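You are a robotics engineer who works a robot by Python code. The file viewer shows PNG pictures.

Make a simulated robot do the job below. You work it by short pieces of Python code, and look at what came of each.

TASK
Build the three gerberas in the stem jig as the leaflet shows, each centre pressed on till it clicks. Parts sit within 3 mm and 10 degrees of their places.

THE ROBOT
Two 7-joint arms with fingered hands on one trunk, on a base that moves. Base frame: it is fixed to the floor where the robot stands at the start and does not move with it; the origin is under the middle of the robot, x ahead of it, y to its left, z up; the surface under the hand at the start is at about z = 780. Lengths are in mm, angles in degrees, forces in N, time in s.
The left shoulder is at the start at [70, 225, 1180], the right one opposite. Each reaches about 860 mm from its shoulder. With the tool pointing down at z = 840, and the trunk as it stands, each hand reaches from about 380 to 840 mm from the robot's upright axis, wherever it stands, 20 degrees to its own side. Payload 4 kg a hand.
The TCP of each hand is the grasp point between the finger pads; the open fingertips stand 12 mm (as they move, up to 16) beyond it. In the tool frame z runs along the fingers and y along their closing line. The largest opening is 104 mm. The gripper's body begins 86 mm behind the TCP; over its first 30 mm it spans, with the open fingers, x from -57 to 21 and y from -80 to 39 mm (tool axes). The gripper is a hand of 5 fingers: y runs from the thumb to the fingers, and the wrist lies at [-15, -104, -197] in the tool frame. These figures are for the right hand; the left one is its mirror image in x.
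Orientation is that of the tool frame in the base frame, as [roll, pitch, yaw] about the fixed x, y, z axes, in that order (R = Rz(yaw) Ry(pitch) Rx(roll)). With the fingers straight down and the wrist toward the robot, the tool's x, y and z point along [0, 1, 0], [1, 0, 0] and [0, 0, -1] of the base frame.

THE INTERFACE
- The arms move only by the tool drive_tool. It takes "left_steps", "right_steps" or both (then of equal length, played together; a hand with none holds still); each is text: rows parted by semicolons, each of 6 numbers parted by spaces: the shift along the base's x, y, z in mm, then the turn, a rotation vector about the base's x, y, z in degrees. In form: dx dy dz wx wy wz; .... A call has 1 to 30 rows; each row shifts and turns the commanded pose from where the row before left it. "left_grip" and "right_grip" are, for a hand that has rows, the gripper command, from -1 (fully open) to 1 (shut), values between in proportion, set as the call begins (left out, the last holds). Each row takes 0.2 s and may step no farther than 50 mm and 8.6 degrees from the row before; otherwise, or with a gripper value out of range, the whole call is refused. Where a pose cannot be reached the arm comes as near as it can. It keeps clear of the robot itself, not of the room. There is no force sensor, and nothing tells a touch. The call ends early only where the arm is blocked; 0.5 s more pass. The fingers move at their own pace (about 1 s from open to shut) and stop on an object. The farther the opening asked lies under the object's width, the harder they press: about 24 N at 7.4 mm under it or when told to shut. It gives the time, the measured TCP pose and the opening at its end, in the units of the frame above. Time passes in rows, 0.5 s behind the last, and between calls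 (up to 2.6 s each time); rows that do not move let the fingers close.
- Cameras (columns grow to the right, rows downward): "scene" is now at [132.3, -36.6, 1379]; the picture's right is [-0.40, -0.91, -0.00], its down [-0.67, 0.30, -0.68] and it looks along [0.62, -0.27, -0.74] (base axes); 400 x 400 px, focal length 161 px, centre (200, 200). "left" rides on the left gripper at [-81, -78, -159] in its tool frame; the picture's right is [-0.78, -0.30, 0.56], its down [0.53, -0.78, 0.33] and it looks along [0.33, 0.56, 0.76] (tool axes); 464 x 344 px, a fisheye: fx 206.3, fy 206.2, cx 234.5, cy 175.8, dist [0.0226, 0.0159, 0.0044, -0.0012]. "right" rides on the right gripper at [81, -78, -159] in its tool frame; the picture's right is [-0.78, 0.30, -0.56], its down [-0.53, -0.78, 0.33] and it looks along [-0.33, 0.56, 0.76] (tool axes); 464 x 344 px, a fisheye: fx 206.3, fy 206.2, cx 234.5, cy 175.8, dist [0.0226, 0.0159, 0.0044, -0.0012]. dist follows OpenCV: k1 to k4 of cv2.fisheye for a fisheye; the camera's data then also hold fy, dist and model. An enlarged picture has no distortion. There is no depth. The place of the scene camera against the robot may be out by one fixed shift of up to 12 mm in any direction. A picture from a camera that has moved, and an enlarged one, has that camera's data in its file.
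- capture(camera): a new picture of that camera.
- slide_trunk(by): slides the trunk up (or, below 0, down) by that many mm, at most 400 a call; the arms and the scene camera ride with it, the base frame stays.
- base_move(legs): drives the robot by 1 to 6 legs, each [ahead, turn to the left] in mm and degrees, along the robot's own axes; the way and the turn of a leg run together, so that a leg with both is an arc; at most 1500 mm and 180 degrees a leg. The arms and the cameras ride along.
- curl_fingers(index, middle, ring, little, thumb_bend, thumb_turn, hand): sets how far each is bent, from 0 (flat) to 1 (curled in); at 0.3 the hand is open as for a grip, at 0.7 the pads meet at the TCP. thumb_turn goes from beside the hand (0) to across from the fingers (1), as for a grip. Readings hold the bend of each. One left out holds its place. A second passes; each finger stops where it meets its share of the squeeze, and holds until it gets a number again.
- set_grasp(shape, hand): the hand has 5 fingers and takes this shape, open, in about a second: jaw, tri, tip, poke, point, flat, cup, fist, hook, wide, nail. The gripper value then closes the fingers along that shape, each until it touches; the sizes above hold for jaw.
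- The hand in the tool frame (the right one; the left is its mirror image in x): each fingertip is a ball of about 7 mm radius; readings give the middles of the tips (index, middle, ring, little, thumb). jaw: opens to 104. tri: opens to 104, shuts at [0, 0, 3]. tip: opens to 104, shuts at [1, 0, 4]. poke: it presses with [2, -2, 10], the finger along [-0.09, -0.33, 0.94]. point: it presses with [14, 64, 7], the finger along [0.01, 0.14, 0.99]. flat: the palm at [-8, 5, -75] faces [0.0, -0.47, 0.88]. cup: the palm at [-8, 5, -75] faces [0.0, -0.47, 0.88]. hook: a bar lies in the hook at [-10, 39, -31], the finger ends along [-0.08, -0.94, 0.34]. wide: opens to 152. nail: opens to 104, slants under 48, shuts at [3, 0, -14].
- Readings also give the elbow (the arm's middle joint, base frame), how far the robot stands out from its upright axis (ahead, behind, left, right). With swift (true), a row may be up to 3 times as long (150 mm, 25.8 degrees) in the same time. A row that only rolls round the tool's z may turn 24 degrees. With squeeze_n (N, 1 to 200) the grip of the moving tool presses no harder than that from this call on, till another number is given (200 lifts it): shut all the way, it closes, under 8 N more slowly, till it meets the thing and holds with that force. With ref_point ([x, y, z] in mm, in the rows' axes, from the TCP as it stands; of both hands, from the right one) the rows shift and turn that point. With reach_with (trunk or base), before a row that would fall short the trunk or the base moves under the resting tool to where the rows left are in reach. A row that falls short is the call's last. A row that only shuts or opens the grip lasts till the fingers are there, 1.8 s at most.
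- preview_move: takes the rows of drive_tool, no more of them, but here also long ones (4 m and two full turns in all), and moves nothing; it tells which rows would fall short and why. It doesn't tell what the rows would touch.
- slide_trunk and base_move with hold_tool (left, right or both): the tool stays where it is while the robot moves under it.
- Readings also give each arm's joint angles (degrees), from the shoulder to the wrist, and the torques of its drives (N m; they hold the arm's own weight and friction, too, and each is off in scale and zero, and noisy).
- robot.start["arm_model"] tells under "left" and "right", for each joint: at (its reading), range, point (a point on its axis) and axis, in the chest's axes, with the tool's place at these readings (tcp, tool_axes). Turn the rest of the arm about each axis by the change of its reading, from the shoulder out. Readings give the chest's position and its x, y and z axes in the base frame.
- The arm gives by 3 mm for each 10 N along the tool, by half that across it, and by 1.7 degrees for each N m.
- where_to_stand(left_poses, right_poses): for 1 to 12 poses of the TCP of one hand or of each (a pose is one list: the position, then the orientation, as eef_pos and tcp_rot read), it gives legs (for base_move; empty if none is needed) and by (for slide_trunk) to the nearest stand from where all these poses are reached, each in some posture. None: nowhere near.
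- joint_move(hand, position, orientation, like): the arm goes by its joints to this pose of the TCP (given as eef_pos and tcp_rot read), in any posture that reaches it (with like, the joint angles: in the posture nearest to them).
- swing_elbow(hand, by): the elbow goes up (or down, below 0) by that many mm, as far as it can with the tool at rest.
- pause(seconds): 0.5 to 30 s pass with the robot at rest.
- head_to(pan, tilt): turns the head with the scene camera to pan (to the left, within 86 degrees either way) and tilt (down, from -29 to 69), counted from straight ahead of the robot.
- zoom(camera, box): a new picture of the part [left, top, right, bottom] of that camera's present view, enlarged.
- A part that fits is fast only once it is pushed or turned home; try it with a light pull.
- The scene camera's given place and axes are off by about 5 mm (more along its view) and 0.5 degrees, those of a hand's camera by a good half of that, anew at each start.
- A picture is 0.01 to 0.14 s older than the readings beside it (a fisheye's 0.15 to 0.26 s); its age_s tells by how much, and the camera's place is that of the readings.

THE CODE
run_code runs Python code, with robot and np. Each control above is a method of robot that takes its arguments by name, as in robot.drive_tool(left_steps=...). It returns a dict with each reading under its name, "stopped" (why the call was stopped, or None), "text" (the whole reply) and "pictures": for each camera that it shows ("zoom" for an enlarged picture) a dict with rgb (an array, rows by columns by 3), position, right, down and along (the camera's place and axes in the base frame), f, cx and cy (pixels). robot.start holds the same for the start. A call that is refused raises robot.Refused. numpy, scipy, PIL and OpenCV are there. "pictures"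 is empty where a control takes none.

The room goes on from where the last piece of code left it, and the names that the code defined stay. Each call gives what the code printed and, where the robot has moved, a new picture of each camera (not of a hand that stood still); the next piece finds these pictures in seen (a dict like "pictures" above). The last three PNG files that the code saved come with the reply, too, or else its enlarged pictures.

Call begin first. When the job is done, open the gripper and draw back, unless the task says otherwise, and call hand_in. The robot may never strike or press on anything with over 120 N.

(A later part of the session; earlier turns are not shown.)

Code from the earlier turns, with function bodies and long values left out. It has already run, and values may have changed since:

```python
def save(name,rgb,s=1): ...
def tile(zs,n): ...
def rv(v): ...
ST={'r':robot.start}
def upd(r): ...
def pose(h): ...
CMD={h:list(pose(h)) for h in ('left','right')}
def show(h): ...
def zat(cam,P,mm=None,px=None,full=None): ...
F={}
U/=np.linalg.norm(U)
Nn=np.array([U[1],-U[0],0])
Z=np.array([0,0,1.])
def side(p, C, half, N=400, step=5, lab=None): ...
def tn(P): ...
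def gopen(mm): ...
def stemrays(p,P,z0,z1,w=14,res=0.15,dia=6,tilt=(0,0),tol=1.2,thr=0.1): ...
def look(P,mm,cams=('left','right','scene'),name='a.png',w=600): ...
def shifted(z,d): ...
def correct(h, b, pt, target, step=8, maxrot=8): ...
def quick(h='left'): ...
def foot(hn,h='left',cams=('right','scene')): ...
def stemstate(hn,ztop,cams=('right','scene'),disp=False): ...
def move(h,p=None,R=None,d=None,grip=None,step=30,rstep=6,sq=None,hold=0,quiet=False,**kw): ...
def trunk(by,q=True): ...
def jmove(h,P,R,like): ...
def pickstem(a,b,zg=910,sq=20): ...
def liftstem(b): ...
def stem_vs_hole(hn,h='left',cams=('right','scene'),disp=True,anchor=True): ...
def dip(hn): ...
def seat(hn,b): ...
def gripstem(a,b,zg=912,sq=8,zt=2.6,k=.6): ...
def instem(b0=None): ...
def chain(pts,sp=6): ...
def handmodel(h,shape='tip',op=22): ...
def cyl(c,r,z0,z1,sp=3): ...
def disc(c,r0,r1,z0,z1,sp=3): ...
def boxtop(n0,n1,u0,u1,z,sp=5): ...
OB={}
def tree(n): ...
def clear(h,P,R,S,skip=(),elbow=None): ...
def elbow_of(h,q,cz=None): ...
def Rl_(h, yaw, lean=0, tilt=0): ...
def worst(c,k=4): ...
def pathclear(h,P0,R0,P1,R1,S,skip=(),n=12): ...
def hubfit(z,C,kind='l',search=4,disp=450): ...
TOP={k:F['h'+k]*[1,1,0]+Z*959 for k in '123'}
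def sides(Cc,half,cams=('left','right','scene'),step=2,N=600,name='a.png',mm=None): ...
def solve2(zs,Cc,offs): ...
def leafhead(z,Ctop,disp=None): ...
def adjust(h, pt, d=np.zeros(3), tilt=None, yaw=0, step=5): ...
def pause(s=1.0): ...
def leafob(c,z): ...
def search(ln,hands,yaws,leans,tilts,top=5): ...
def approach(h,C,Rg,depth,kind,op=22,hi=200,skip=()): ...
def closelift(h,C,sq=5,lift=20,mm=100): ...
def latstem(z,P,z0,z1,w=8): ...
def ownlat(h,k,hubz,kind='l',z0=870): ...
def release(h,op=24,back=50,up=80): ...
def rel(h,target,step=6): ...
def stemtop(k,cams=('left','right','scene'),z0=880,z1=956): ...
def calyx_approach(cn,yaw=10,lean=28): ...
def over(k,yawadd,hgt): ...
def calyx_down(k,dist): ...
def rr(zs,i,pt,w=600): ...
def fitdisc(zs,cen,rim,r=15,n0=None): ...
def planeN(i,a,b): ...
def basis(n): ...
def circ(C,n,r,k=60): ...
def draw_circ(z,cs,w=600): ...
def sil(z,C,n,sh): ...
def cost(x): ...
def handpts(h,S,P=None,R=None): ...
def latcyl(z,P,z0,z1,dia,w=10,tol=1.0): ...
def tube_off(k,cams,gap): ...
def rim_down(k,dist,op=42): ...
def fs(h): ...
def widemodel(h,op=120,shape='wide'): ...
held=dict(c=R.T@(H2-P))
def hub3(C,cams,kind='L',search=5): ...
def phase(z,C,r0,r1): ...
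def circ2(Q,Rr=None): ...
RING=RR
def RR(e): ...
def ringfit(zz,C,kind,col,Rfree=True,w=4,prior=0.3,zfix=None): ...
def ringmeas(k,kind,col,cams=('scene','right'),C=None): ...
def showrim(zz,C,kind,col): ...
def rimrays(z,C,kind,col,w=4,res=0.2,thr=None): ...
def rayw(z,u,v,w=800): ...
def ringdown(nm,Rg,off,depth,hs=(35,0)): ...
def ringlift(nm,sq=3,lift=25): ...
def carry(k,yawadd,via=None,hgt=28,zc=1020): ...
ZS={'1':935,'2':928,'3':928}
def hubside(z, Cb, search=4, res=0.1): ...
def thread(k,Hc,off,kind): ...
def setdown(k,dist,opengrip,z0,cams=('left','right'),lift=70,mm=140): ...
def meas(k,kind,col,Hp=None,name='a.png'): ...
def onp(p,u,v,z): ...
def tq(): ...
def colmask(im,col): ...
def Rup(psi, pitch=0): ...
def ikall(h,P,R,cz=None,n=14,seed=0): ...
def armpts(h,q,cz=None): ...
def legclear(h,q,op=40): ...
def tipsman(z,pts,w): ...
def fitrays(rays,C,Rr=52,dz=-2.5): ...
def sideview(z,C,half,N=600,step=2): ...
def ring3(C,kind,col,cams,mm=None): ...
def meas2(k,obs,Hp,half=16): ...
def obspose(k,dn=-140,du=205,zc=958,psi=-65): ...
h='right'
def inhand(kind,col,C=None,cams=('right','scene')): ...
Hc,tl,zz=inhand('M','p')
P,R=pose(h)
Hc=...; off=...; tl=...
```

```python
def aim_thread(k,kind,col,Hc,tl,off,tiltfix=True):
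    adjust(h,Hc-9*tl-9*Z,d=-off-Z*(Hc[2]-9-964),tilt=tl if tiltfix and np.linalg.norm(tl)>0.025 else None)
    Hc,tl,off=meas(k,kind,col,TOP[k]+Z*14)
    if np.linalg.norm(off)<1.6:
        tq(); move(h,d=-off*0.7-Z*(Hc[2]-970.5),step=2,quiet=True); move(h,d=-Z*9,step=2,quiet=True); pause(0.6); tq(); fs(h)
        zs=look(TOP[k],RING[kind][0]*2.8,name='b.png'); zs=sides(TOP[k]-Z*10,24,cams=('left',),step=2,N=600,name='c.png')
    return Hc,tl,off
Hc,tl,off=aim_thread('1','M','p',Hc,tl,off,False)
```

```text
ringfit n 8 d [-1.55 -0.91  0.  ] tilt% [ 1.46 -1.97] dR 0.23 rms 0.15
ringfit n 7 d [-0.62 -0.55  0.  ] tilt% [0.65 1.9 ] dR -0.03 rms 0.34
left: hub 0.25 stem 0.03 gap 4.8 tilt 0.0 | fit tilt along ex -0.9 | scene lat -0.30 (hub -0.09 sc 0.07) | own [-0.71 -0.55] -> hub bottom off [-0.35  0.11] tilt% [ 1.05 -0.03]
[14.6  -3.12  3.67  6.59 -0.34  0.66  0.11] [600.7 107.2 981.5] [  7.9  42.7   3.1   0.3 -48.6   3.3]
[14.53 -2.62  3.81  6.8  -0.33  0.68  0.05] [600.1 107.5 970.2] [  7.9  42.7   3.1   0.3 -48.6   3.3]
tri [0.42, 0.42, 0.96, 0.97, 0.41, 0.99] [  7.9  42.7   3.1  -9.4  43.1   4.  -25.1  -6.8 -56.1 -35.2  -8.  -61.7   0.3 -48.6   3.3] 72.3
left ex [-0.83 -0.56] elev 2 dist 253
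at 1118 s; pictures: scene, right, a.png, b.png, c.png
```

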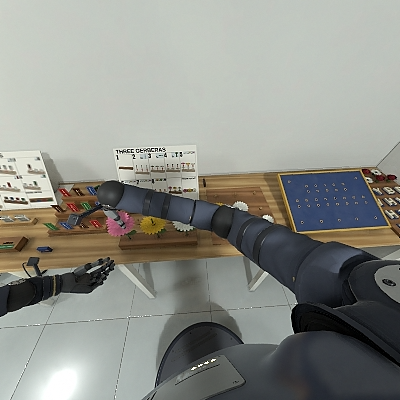

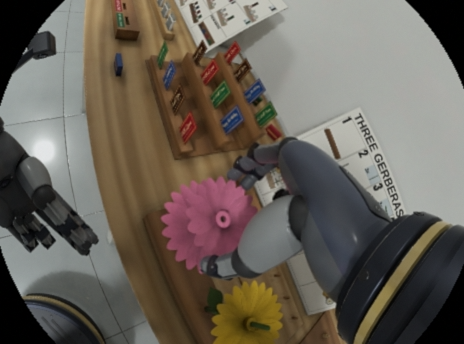

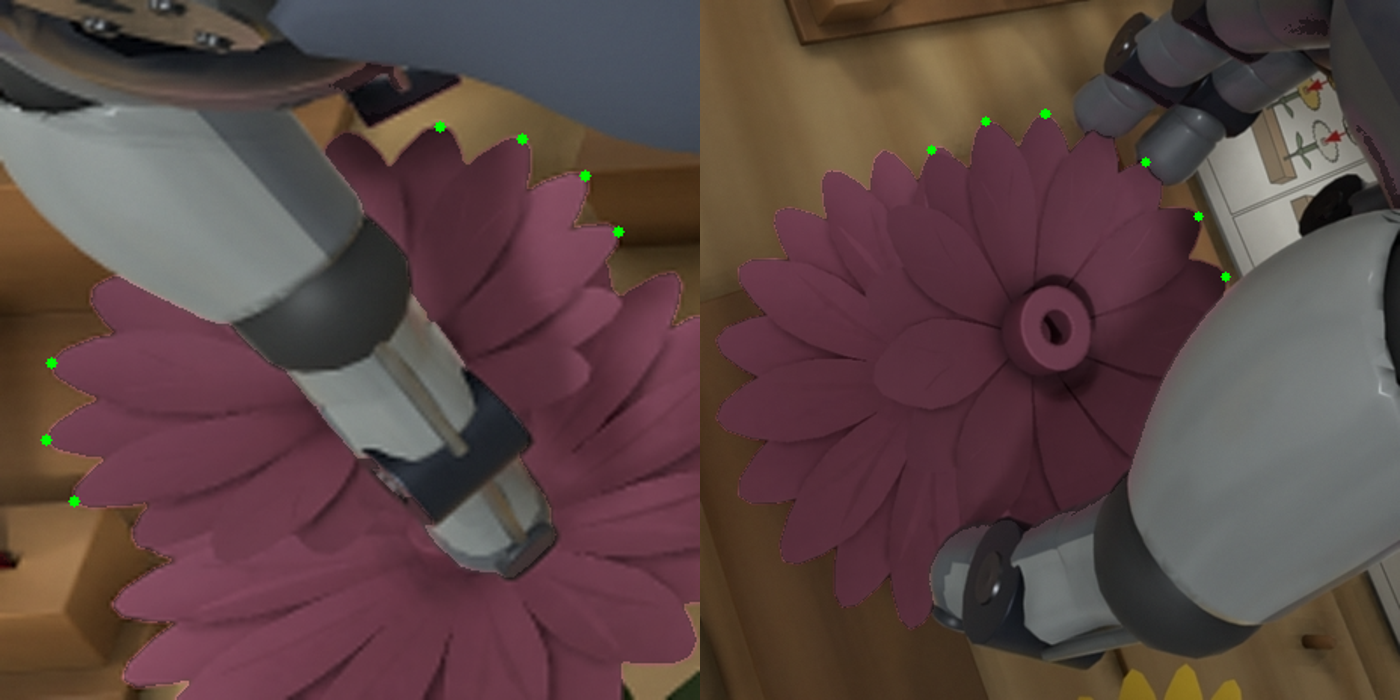

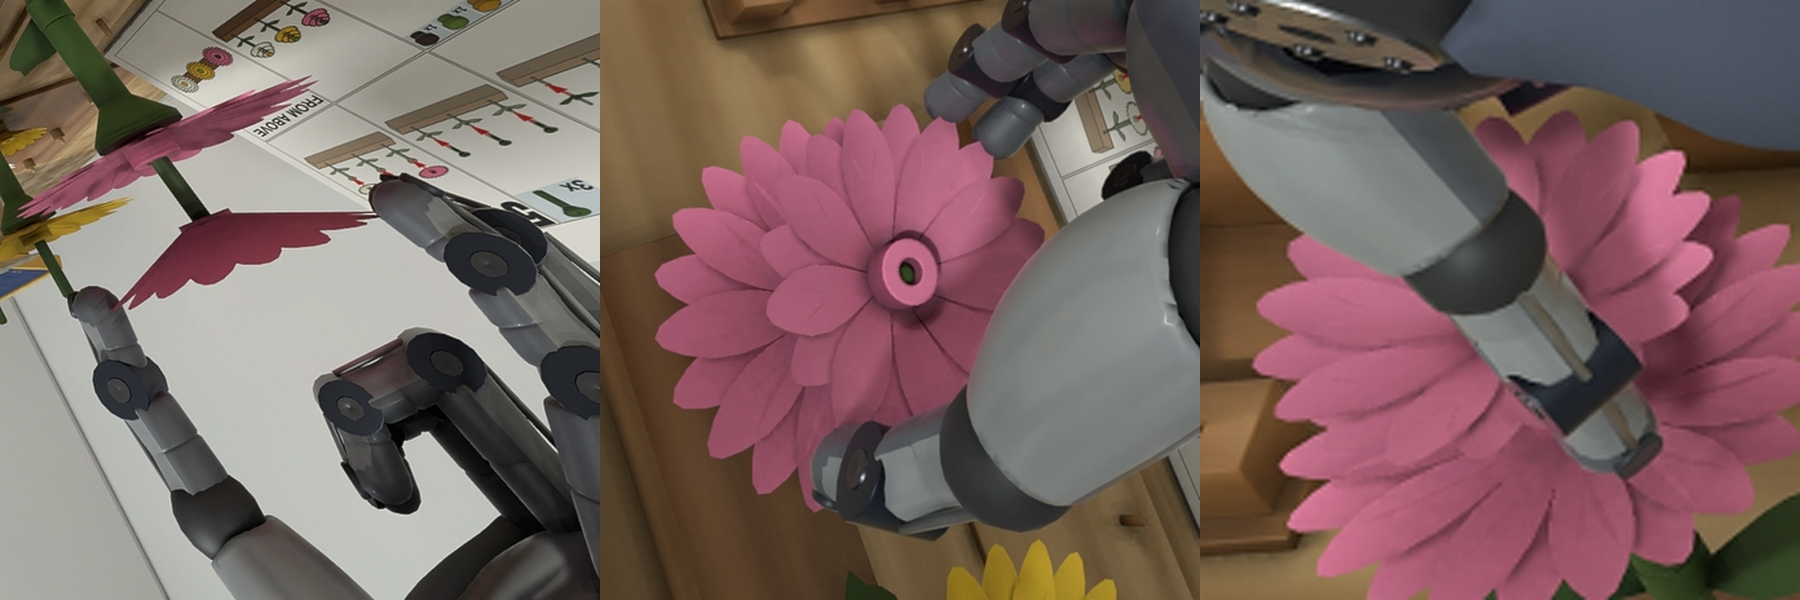

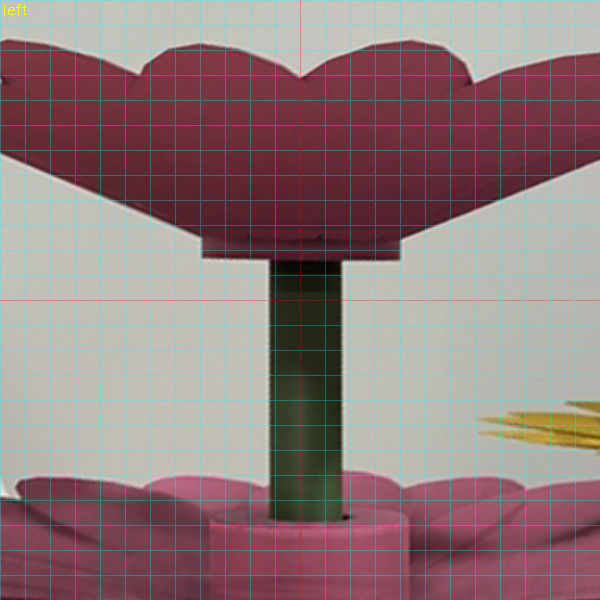

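```python
def setdown2(k,dist,op,e=np.zeros(3),lift=60,mm=130):
    move(h,d=-Z*(dist-3)+e,step=3,quiet=True); move(h,d=-Z*3,step=1.5,quiet=True); pause(0.5); tq()
    z1=zat('left',TOP[k]-Z*15,mm=80); im1,_=side(z1,TOP[k]-Z*15,28,600,2)
    move(h,grip=gopen(op),hold=4,quiet=True); pause(0.5); fs(h)
    move(h,d=Z*15,step=5,quiet=True); move(h,d=Z*(lift-15),step=12,quiet=True); pause(0.8)
    zs=look(TOP[k]-Z*15,mm,name='b.png')
    z1=zat('left',TOP[k]-Z*15,mm=80); im2,_=side(z1,TOP[k]-Z*15,28,600,2); save('a.png',tile([im1,im2],2))
setdown2('1',20.5,92)
OB['M1']=disc(F['h1'],8,41,934,947); ZS['1']=949
```

```text
[14.38 -2.95  3.6   7.41 -0.29  0.69  0.08] [600.4 105.8 949.2] [  7.9  42.7   3.1   0.3 -48.6   3.3]
tri [0.35, 0.35, 0.95, 0.97, 0.33, 0.98] [  9.2  53.2   3.7  -8.8  53.2   4.4 -25.1  -6.8 -56.1 -35.2  -8.  -61.7   0.4 -54.3   3.9] 92.9
at 1126 s; pictures: scene, right, b.png, a.png
```

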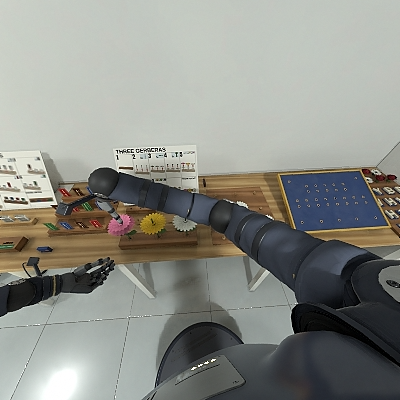

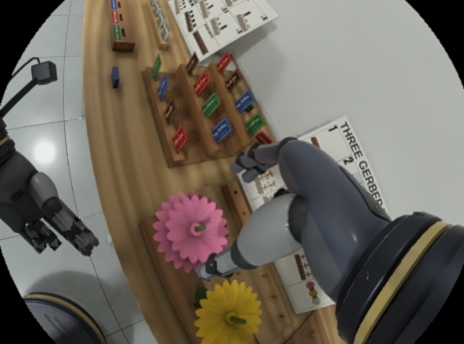

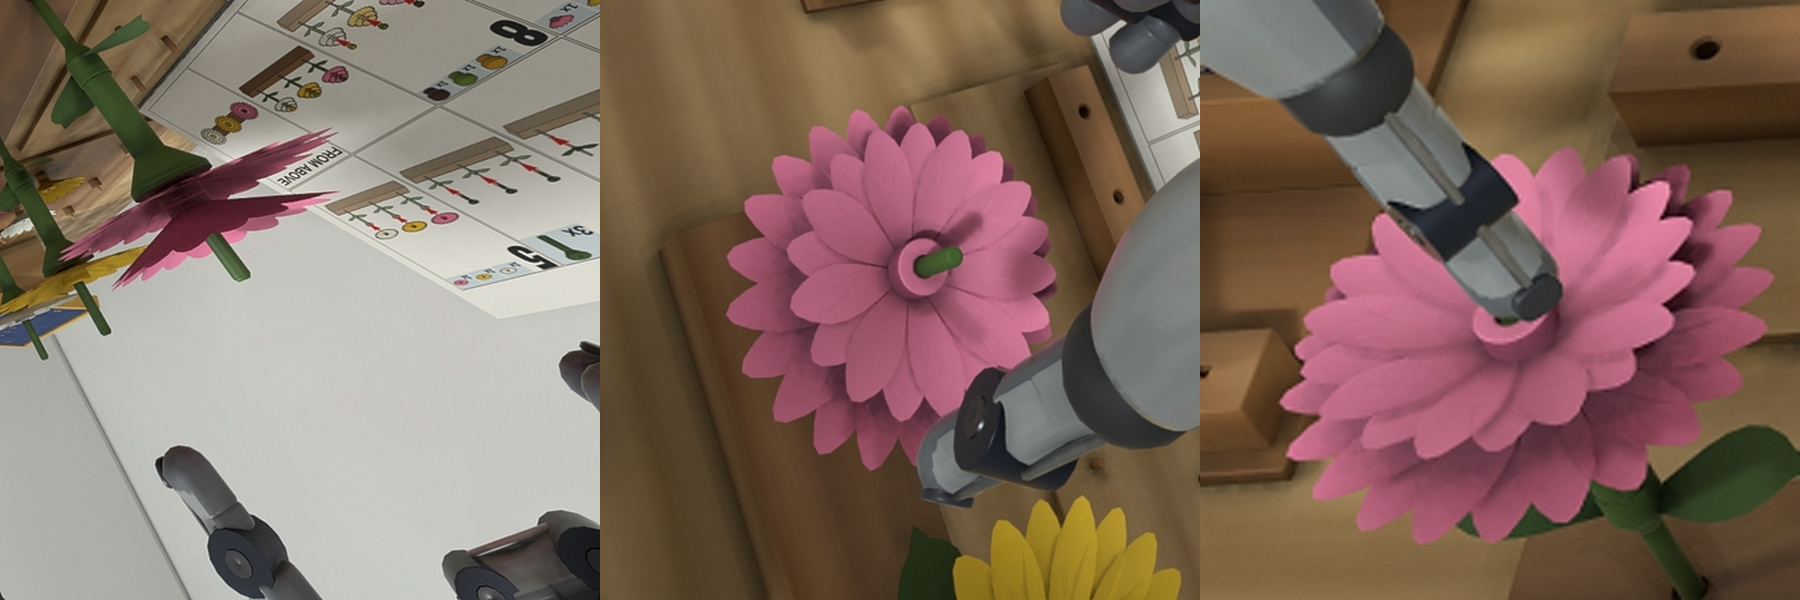

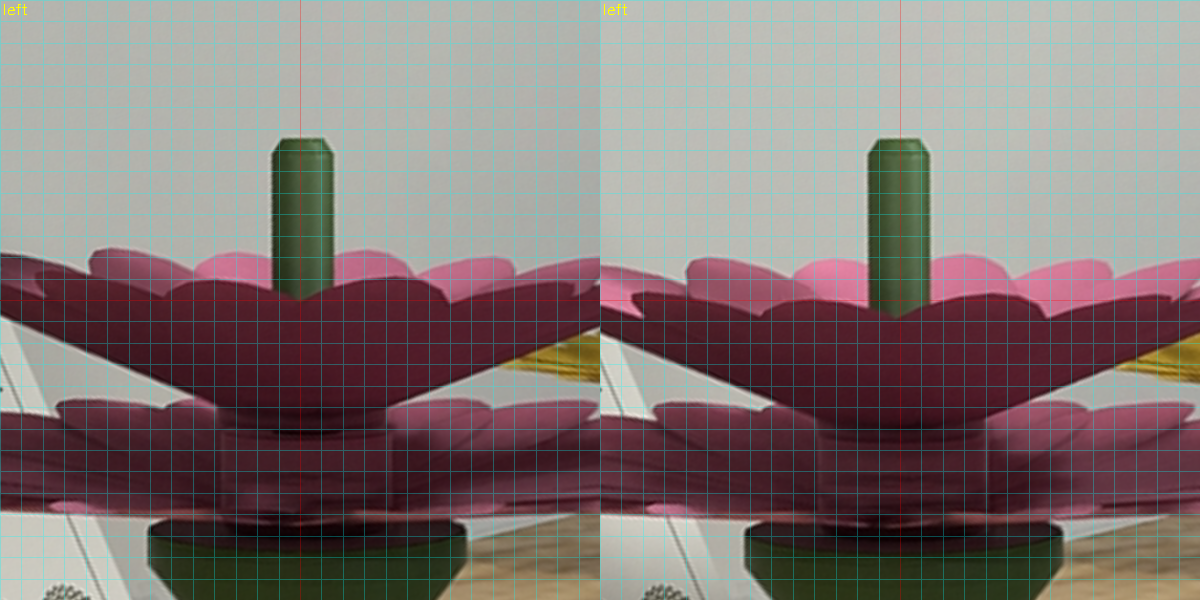

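```python
def tiplat(z,P,z0=949,z1=956,tol=1.6,w=9):
    r_=stemrays(z,P,z0,z1,w=w,tol=tol); d=P-z['position']; d[2]=0; d/=np.linalg.norm(d); ex=np.array([d[1],-d[0],0])
    x=[(o+dd*((P-o)@d)/(dd@d)-P)@ex for o,dd in r_]
    return (float(np.median(x)) if len(x)>2 else None),ex,len(x)
def stemtip(k,cams=('left','scene'),z0=950):
    P=F['h'+k]*[1,1,0]+Z*959; A=[];B=[]
    for c in cams:
        x,ex,n_=tiplat(zat(c,P-Z*5,mm=50),P,z0); print(c,x,n_,end='; ')
        if x is not None: A.append(ex[:2]);B.append(x)
    if len(A)>=2:
        TOP[k]=P+np.r_[np.linalg.lstsq(np.array(A),np.array(B),rcond=None)[0],0]; print('top-hole',tn(TOP[k]-P)[:2])
    else: print('KEPT',tn(TOP[k]-P)[:2])
    return TOP[k]
def carry(k,yawadd,hgt=22,zc=1015):
    P,R=CMD[h]
    move(h,d=Z*(zc-P[2]),step=20,quiet=True); pause(0.5)
    Rn=rv([0,0,yawadd])@CMD[h][1]
    move(h,TOP[k]*[1,1,0]+Z*zc-Rn@held['c'],Rn,step=22,rstep=3,quiet=True); pause(0.5)
    rel(h,TOP[k]+Z*hgt-Rn@held['c'],step=10); show(h); fs(h)
def pickring(nm,op,wid,yaw=43,tilt=2,sink=1.6,sq=6):
    kind,col=nm
    Rg=Rl_('right',yaw,0,tilt)
    move(h,np.r_[CMD[h][0][:2],max(CMD[h][0][2],1010)],grip=gopen(op),quiet=True)
    move(h,np.r_[F[nm][:2],1010],Rg,step=30,rstep=4,quiet=True); move(h,F[nm]+Z*80,step=25)
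    zs=ringdown(nm,Rg,[0,0,3.4],-(RING[kind][1]-sink),hs=(32,0))
    move(h,grip=gopen(wid),sq=sq,hold=5,quiet=True); pause(0.5)
    P,R=pose(h); held.clear(); held.update(c=R.T@(F[nm]-P)); inhand(kind,col)
    move(h,d=Z*6,step=3,quiet=True); pause(3)
    for i in range(3):
        Hc,tl,zz=inhand(kind,col)
        if i<2: pause(4)
    showrim(zz,Hc,kind,col); P,R=pose(h); held['c']=R.T@(Hc-P)
P,R=obspose('2',psi=-58); move('left',P,R,step=20,rstep=4)
pickring('My',96,75)
stemtip('2')
```

```text
left t 1127.8 pos [448.6  59.  880. ] err [1.11 1.06 0.  ] rerr [ 0.1   0.02 -0.06] open 21.4 q [  76.   47. -126.  104.    2.    8. -123.]
right t 1133.2 pos [ 593.5 -337.7  887. ] err [-1.21  0.11 -0.76] rerr [-0.22  0.01 -0.06] open 96.0 q [ 32.  52. -36.  87.  62. -52.  -5.]
hub in own cam [-1.16  1.86  0.  ] 0.31
corr [0.48 0.97 0.56]
corr [-1.14  0.16 -0.14]
miss [-0.41  2.58 -0.26]
[10.78  5.25  4.14  6.38  0.11  0.83  0.08] [ 595.1 -335.3  815.5] [  9.2  55.2   4.1  -0.1 -55.8   3.5]
t 1141.3 c [-1.4 -2.7  6.6] tilt% [ 6.14 -5.18] tips y [ 44.9  45.6 -46.4] open 74.9 dR -0.14 rms 0.83 26
t 1145.2 c [-2.3 -1.   6.2] tilt% [10.9  -5.95] tips y [ 43.9  44.  -46.1] open 73.8 dR -0.29 rms 0.49 22
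t 1149.2 c [-2.3 -1.1  5.9] tilt% [10.9  -5.43] tips y [ 43.9  44.  -46.1] open 73.8 dR -0.34 rms 0.50 22
t 1153.2 c [-1.9 -0.6  7.1] tilt% [ 5.07 -6.45] tips y [ 43.9  44.  -46.1] open 73.8 dR -0.97 rms 0.75 25
left -0.8999999999999486 12; scene 0.15000000000001198 12; top-hole [0.91 0.25]
at 1153 s; pictures: scene, right, left, a.png
```

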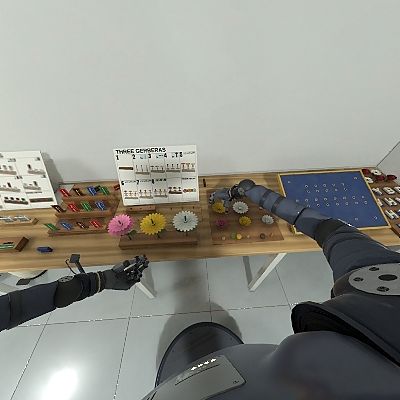

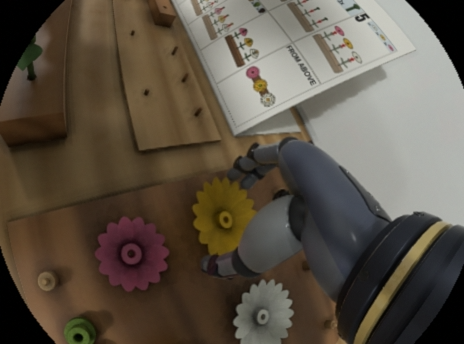

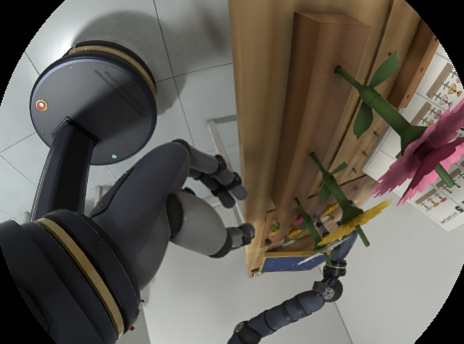

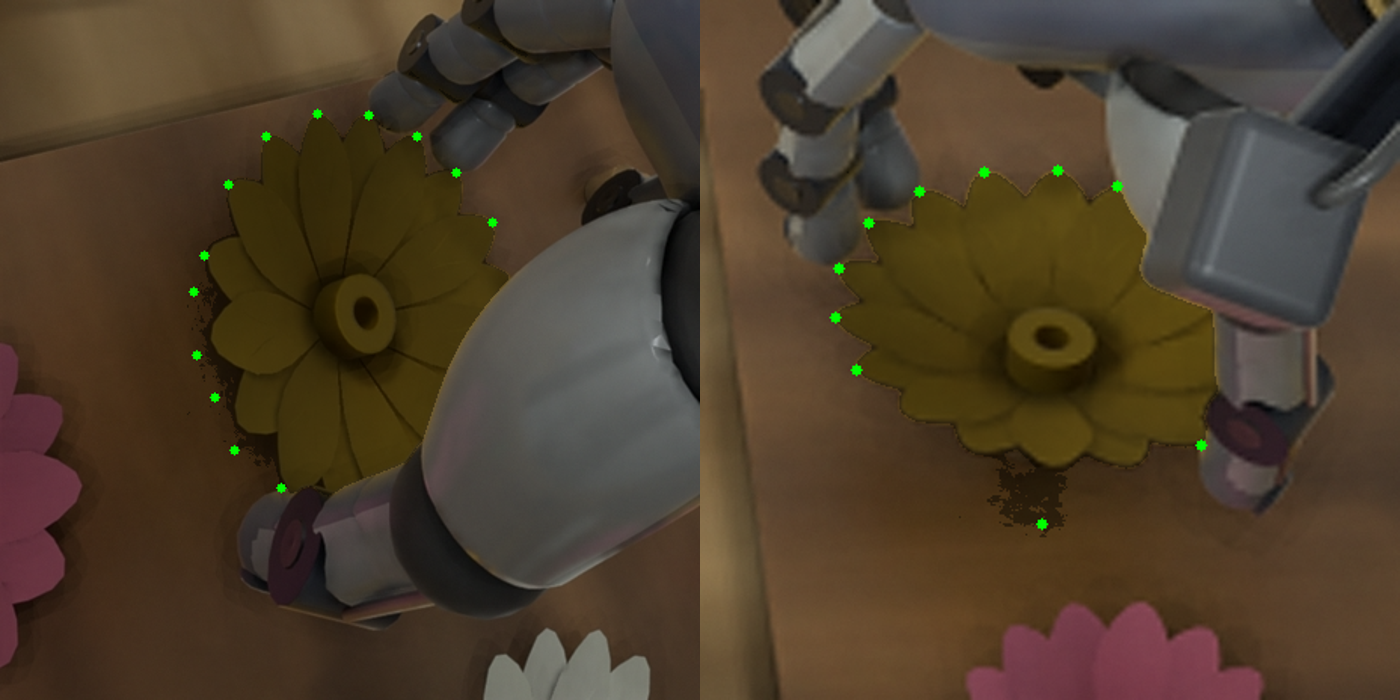

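```python
def colmask(im,col):
    im=im.astype(float); r,g,b=im[...,0],im[...,1],im[...,2]; s=r+g+b+1
    if col=='p': return ((r-g)/s>0.1)&((b-g)/s>0.0)
    if col=='y': return ((r-b)/s>0.28)&((g-b)/s>0.205)&(g/(r+1)>0.73)
    if col=='w': return (s>330)&((r-b)/s<0.05)&((r-b)/s>-0.012)
def centre_on(nm,target=(0,-0.6),n=2):
    for i in range(n+1):
        P,R=pose(h); Hh,sc,d=hubfit(zat(h,F[nm],mm=50),F[nm],'L',5); c=R.T@(Hh-P); print('hub in tool',np.round(c,1),round(sc,2))
        e=np.array([c[0]-target[0],c[1]-target[1],0])
        if np.linalg.norm(e)<0.9 or i==n: break
        move(h,d=(R@e)*[1,1,0]*0.9,step=2,quiet=True); pause(0.6)
def gripring(nm,wid,sq=6):
    kind,col=nm
    move(h,grip=gopen(wid),sq=sq,hold=5,quiet=True); pause(0.5)
    P,R=pose(h); held.clear(); held.update(c=R.T@(F[nm]-P)); inhand(kind,col)
    move(h,d=Z*6,step=3,quiet=True); pause(3)
    for i in range(3):
        Hc,tl,zz=inhand(kind,col)
        if i<2: pause(4)
    showrim(zz,Hc,kind,col); P,R=pose(h); held['c']=R.T@(Hc-P); return Hc,tl
move(h,d=-Z*5,step=3,quiet=True); move(h,grip=gopen(92),hold=3,quiet=True); move(h,d=-Z*0.7,quiet=True); pause(0.6)
centre_on('My'); Hc,tl=gripring('My',75)
```

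```text
hub in tool [-1.6 -0.6  8.7] 0.3
hub in tool [ 1.3 -3.8  8. ] 0.3
hub in tool [ 0.3 -0.3  9.5] 0.3
t 1161.7 c [-2.1 -1.   7. ] tilt% [ 5.28 -3.76] tips y [ 45.   45.2 -43.3] open 75.1 dR 0.34 rms 0.98 29
t 1165.6 c [-3.8  0.7  8.7] tilt% [ 4.53 -6.43] tips y [ 45.3  43.9 -46.1] open 73.1 dR -0.15 rms 0.59 27
t 1169.6 c [-4.   0.7  8.8] tilt% [ 5.44 -6.68] tips y [ 45.3  43.9 -46.1] open 73.1 dR 0.03 rms 0.61 26
t 1173.6 c [-4.   0.7  9. ] tilt% [ 5.3  -6.56] tips y [ 45.3  43.9 -46.1] open 73.1 dR 0.00 rms 0.56 27
at 1174 s; pictures: scene, a.png
```

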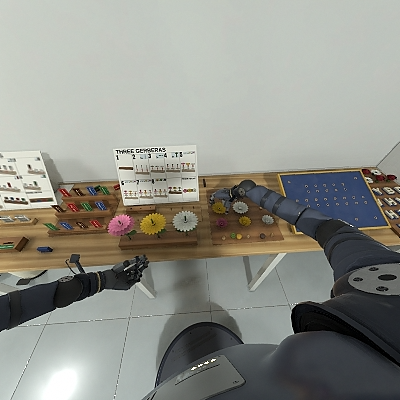

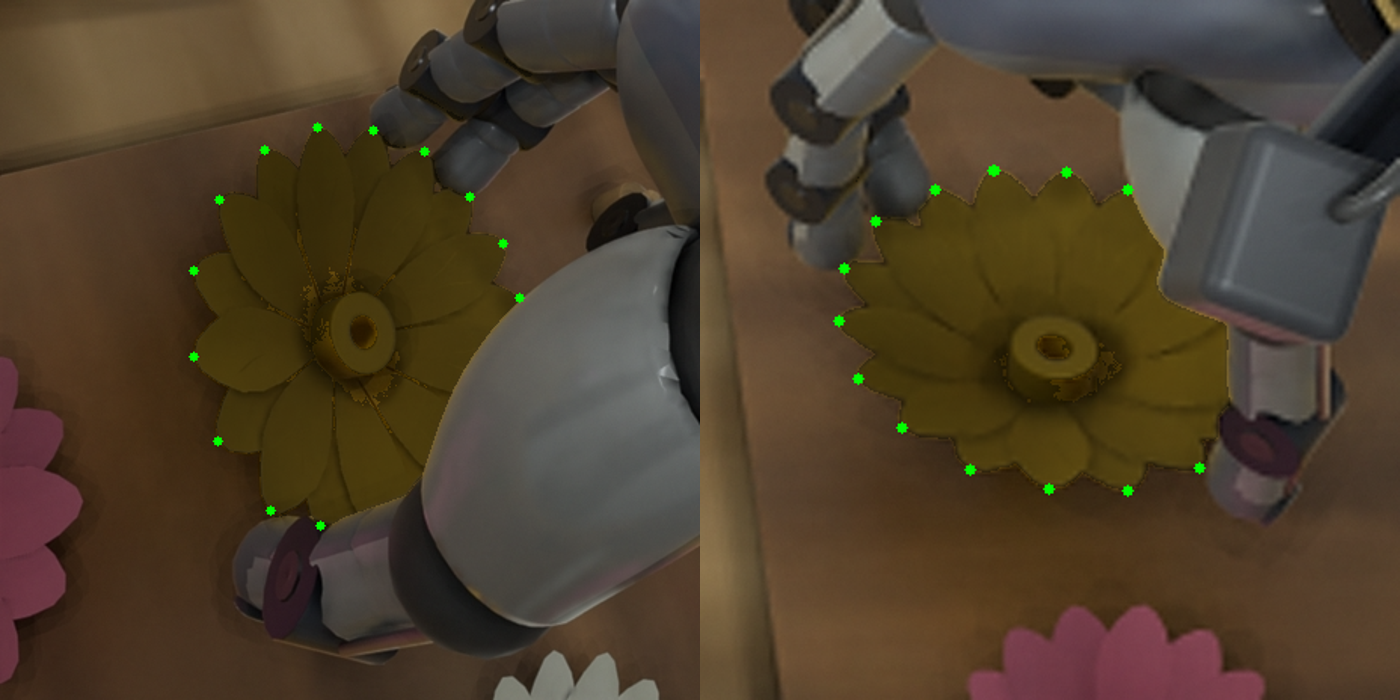

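```python
move(h,d=Z*8,step=2,quiet=True); pause(1)
for i in range(3):
    Hc,tl,zz=inhand('M','y')
    if i<2: pause(4)
showrim(zz,Hc,'M','y'); P,R=pose(h); held['c']=R.T@(Hc-P)
```

```text
t 1175.8 c [-0.2  0.6  5.4] tilt% [ 3.77 -8.54] tips y [ 45.3  43.9 -46.1] open 73.1 dR -0.65 rms 0.61 28
t 1179.8 c [0.1 0.8 5.3] tilt% [ 2.96 -8.33] tips y [ 45.3  43.9 -46.1] open 73.1 dR -0.96 rms 0.73 27
t 1183.8 c [-0.3  0.6  5.4] tilt% [ 4.82 -8.04] tips y [ 45.3  43.9 -46.1] open 73.1 dR -0.51 rms 0.65 29
at 1184 s; pictures: scene, right, a.png
```

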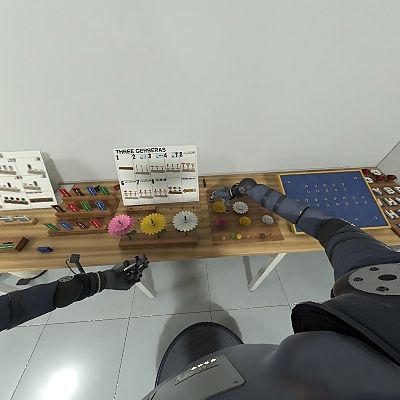

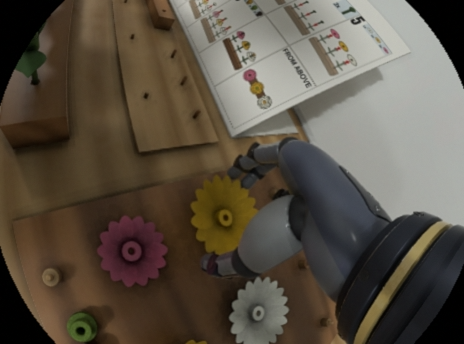

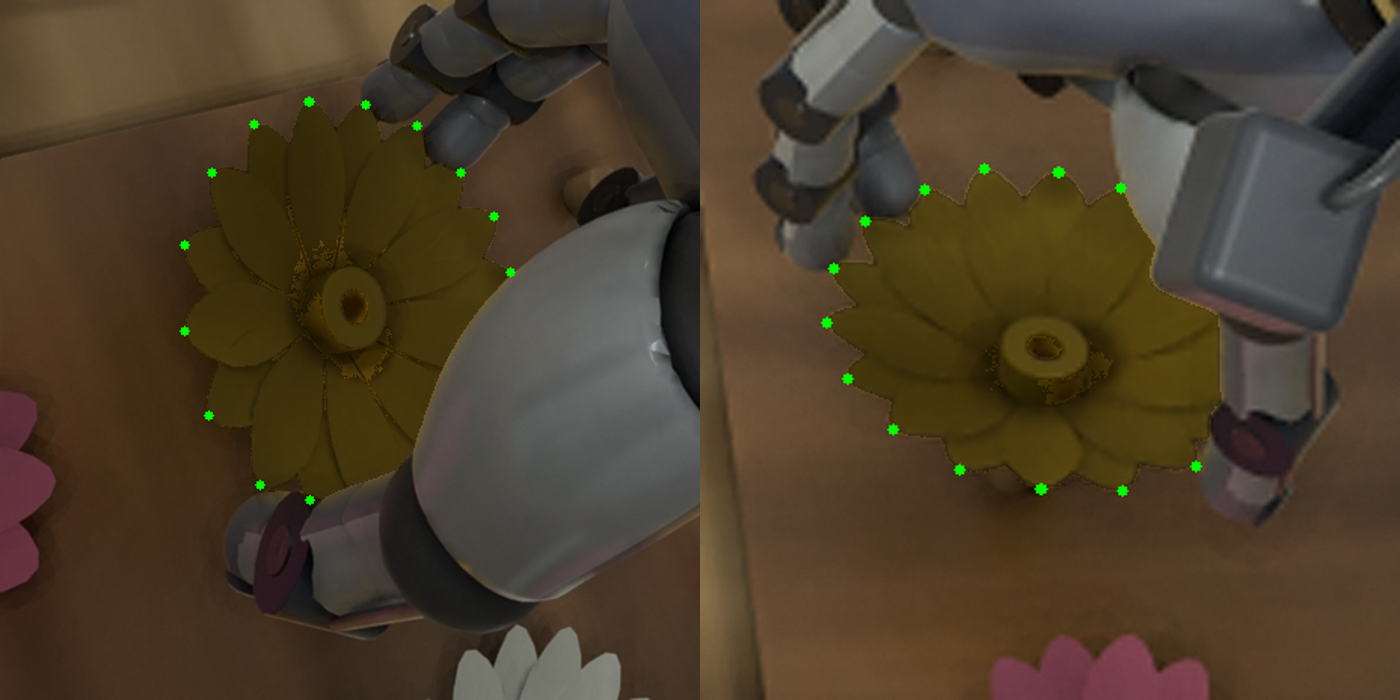

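```python
held['c']=np.array([-1.5,0.3,7.0]); OB.pop('My',None)
move(h,d=Z*40,step=8,quiet=True)
adjust(h,pose(h)[0]+pose(h)[1]@held['c'],tilt=(4*Nn-7.5*U)/100)
carry('2',0)
Hc,tl,off=meas('2','M','y')
```

```text
right miss [ 0.2   0.29 -0.95]
right t 1195.3 pos [555.   -8.6 986.9] err [-0.04  0.5  -1.4 ] rerr [-0.08 -0.09 -0.11] open 73.1 q [ 52.  18. -57. 103.  28. -87.  38.]
tri [0.4, 0.41, 0.96, 0.97, 0.42, 0.99] [  9.2  45.3   4.3  -8.8  43.9   3.6 -24.7  -7.2 -56.8 -36.3  -8.2 -63.3   0.3 -46.1   3.1] 73.1
ringfit n 7 d [-1.11 -1.68  0.  ] tilt% [ 0.95 -1.96] dR 0.16 rms 0.09
ringfit n 8 d [ 0.22 -0.81 -0.  ] tilt% [6.44 0.32] dR -0.07 rms 0.40
left: hub -0.45 stem 0.03 gap 13.8 tilt -5.1 | fit tilt along ex -2.6 | scene lat 0.70 (hub 0.59 sc 0.09) | own [ 0.1  -0.45] -> hub bottom off [ 0.83 -0.39] tilt% [ 3.69 -0.82]
at 1195 s; pictures: scene, right, left, a.png, b.png
```

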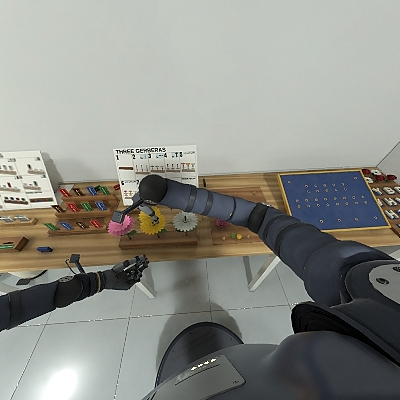

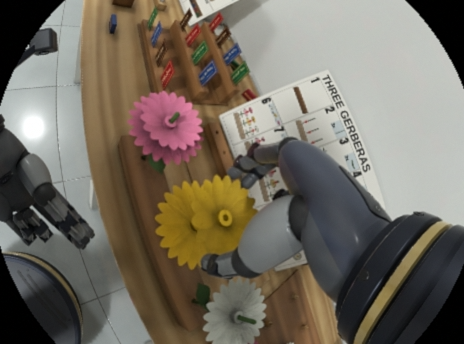

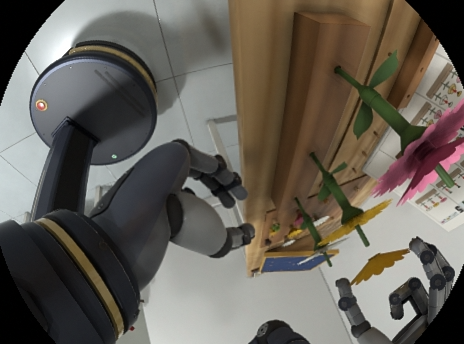

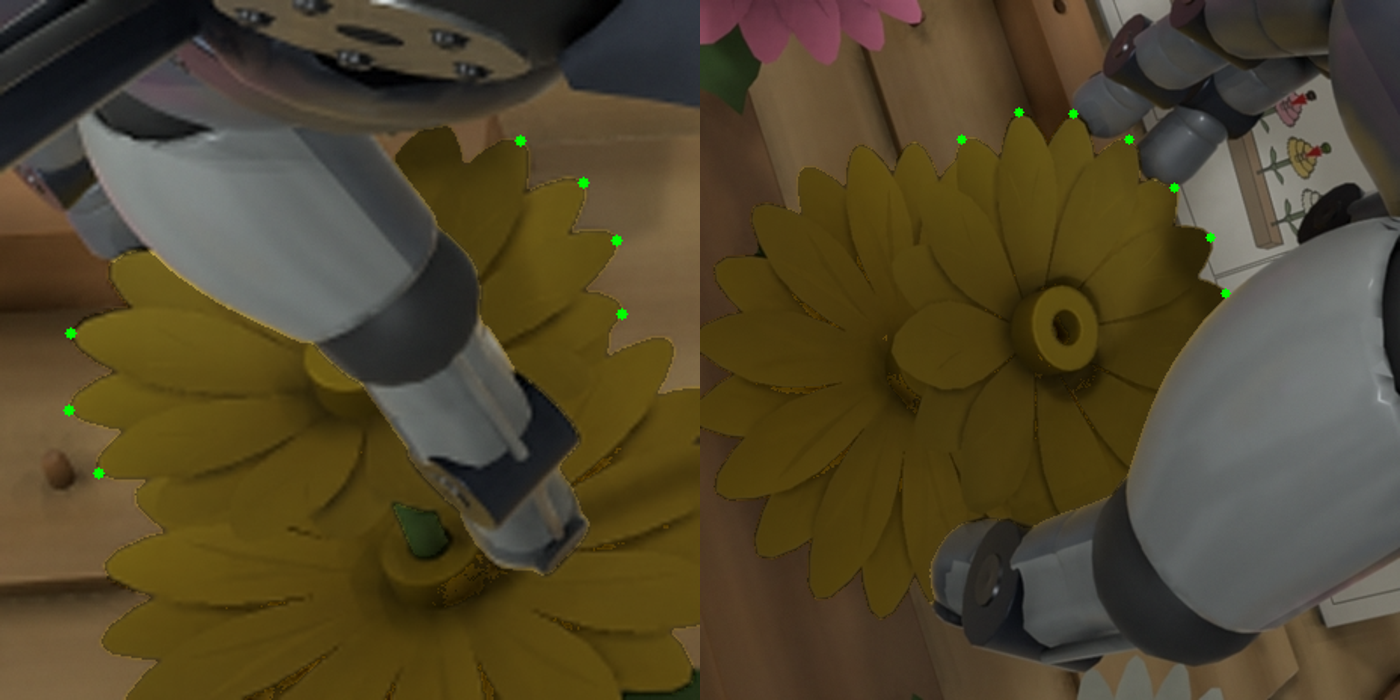

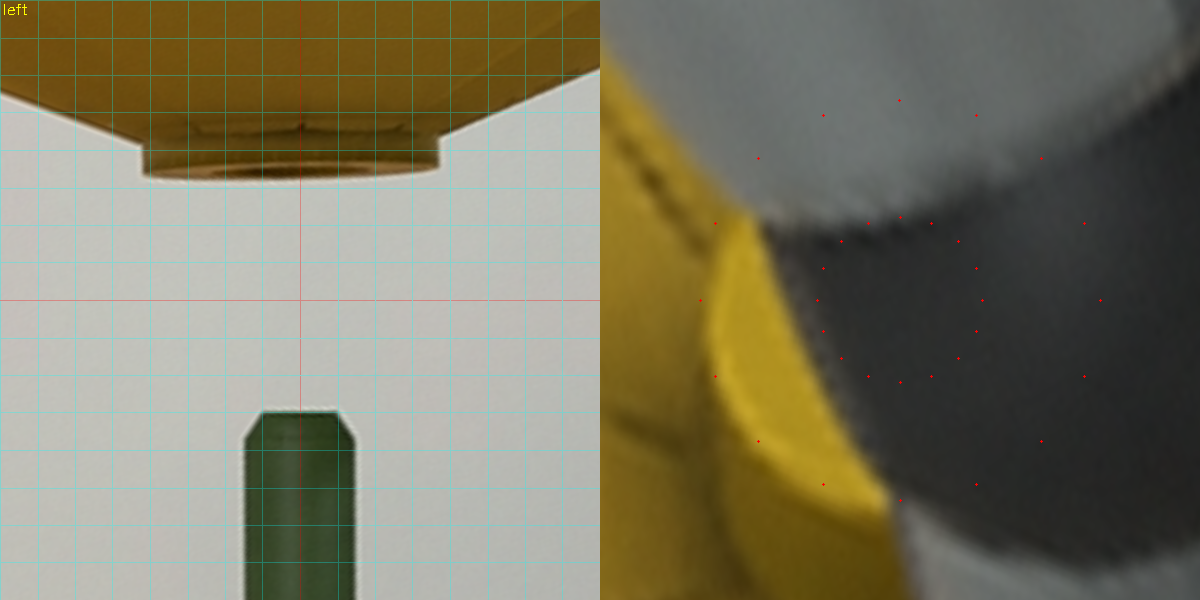

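```python
Hc,tl,off=aim_thread('2','M','y',Hc,(3.2*Nn-0.3*U)/100,off)
```

```text
ringfit n 5 d [-1.62 -0.95  0.  ] tilt% [-3.67 -1.6 ] dR 0.14 rms 0.02
ringfit n 8 d [-1.22 -0.98 -0.  ] tilt% [-0.17 -2.  ] dR -0.13 rms 0.44
left: hub -0.65 stem 0.03 gap 5.5 tilt 0.0 | fit tilt along ex 2.6 | scene lat 0.13 (hub 0.60 sc 0.07) | own [-1.04 -0.82] -> hub bottom off [0.69 0.18] tilt% [-1.92 -1.8 ]
[12.82 -0.82  4.28  6.06 -0.43  0.6   0.08] [554.3  -8.  979.4] [  9.2  45.3   4.3   0.3 -46.1   3.1]
[13.11 -0.98  3.8   6.41 -0.41  0.6   0.1 ] [552.3  -8.1 967.2] [  9.2  45.3   4.3   0.3 -46.1   3.1]
tri [0.4, 0.41, 0.96, 0.97, 0.42, 0.99] [  9.2  45.3   4.3  -8.8  43.9   3.6 -24.7  -7.2 -56.8 -36.3  -8.2 -63.3   0.3 -46.1   3.1] 73.1
left ex [-0.83 -0.56] elev 3 dist 252
at 1200 s; pictures: scene, right, a.png, b.png, c.png
```

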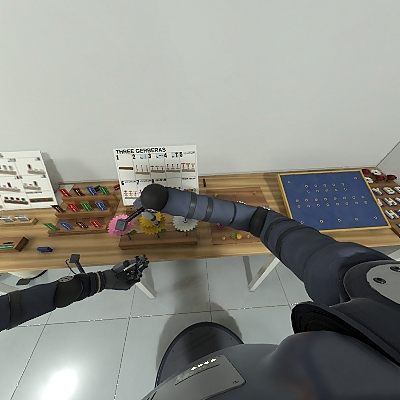

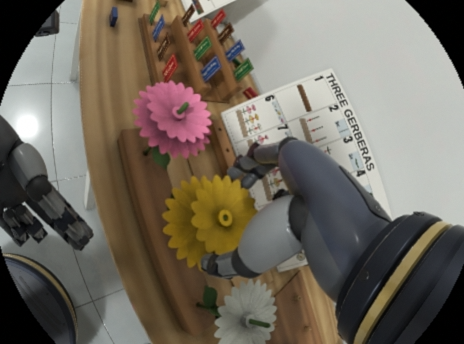

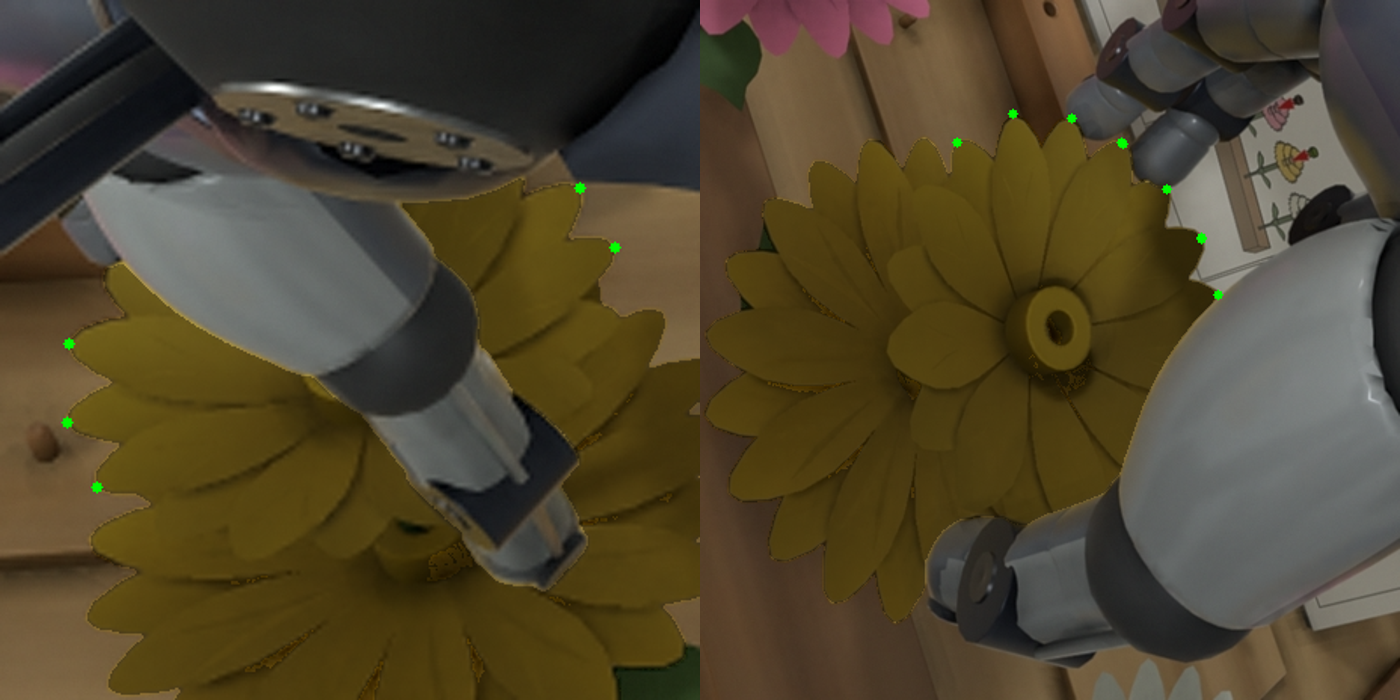

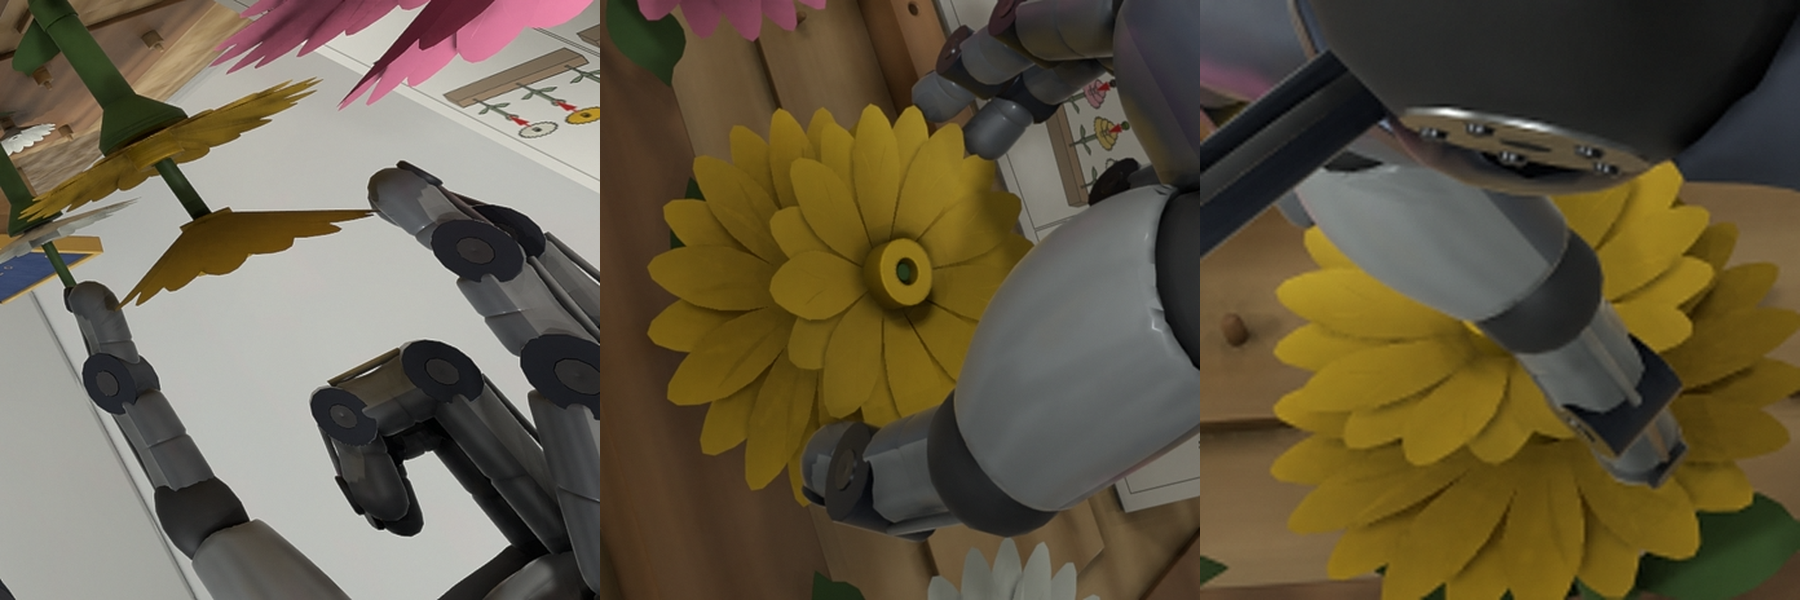

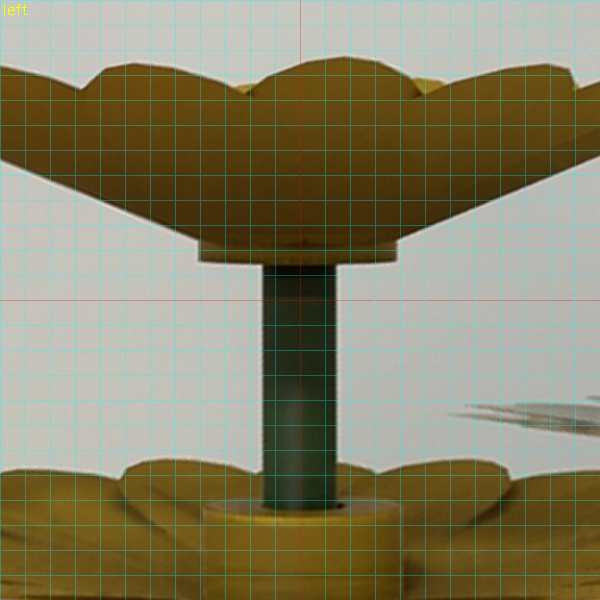

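```python
setdown2('2',19.8,92)
OB['M2']=disc(F['h2'],8,41,934,947)
```

```text
[12.72 -1.31  4.18  6.52 -0.4   0.6   0.04] [554.3  -9.  946.9] [  9.2  45.3   4.3   0.3 -46.1   3.1]
tri [0.35, 0.35, 0.95, 0.96, 0.36, 0.98] [  8.9  52.7   3.7  -8.9  53.1   3.7 -25.   -7.3 -56.1 -37.   -9.2 -62.4   0.4 -54.3   3.5] 89.7
at 1208 s; pictures: scene, right, b.png, a.png
```

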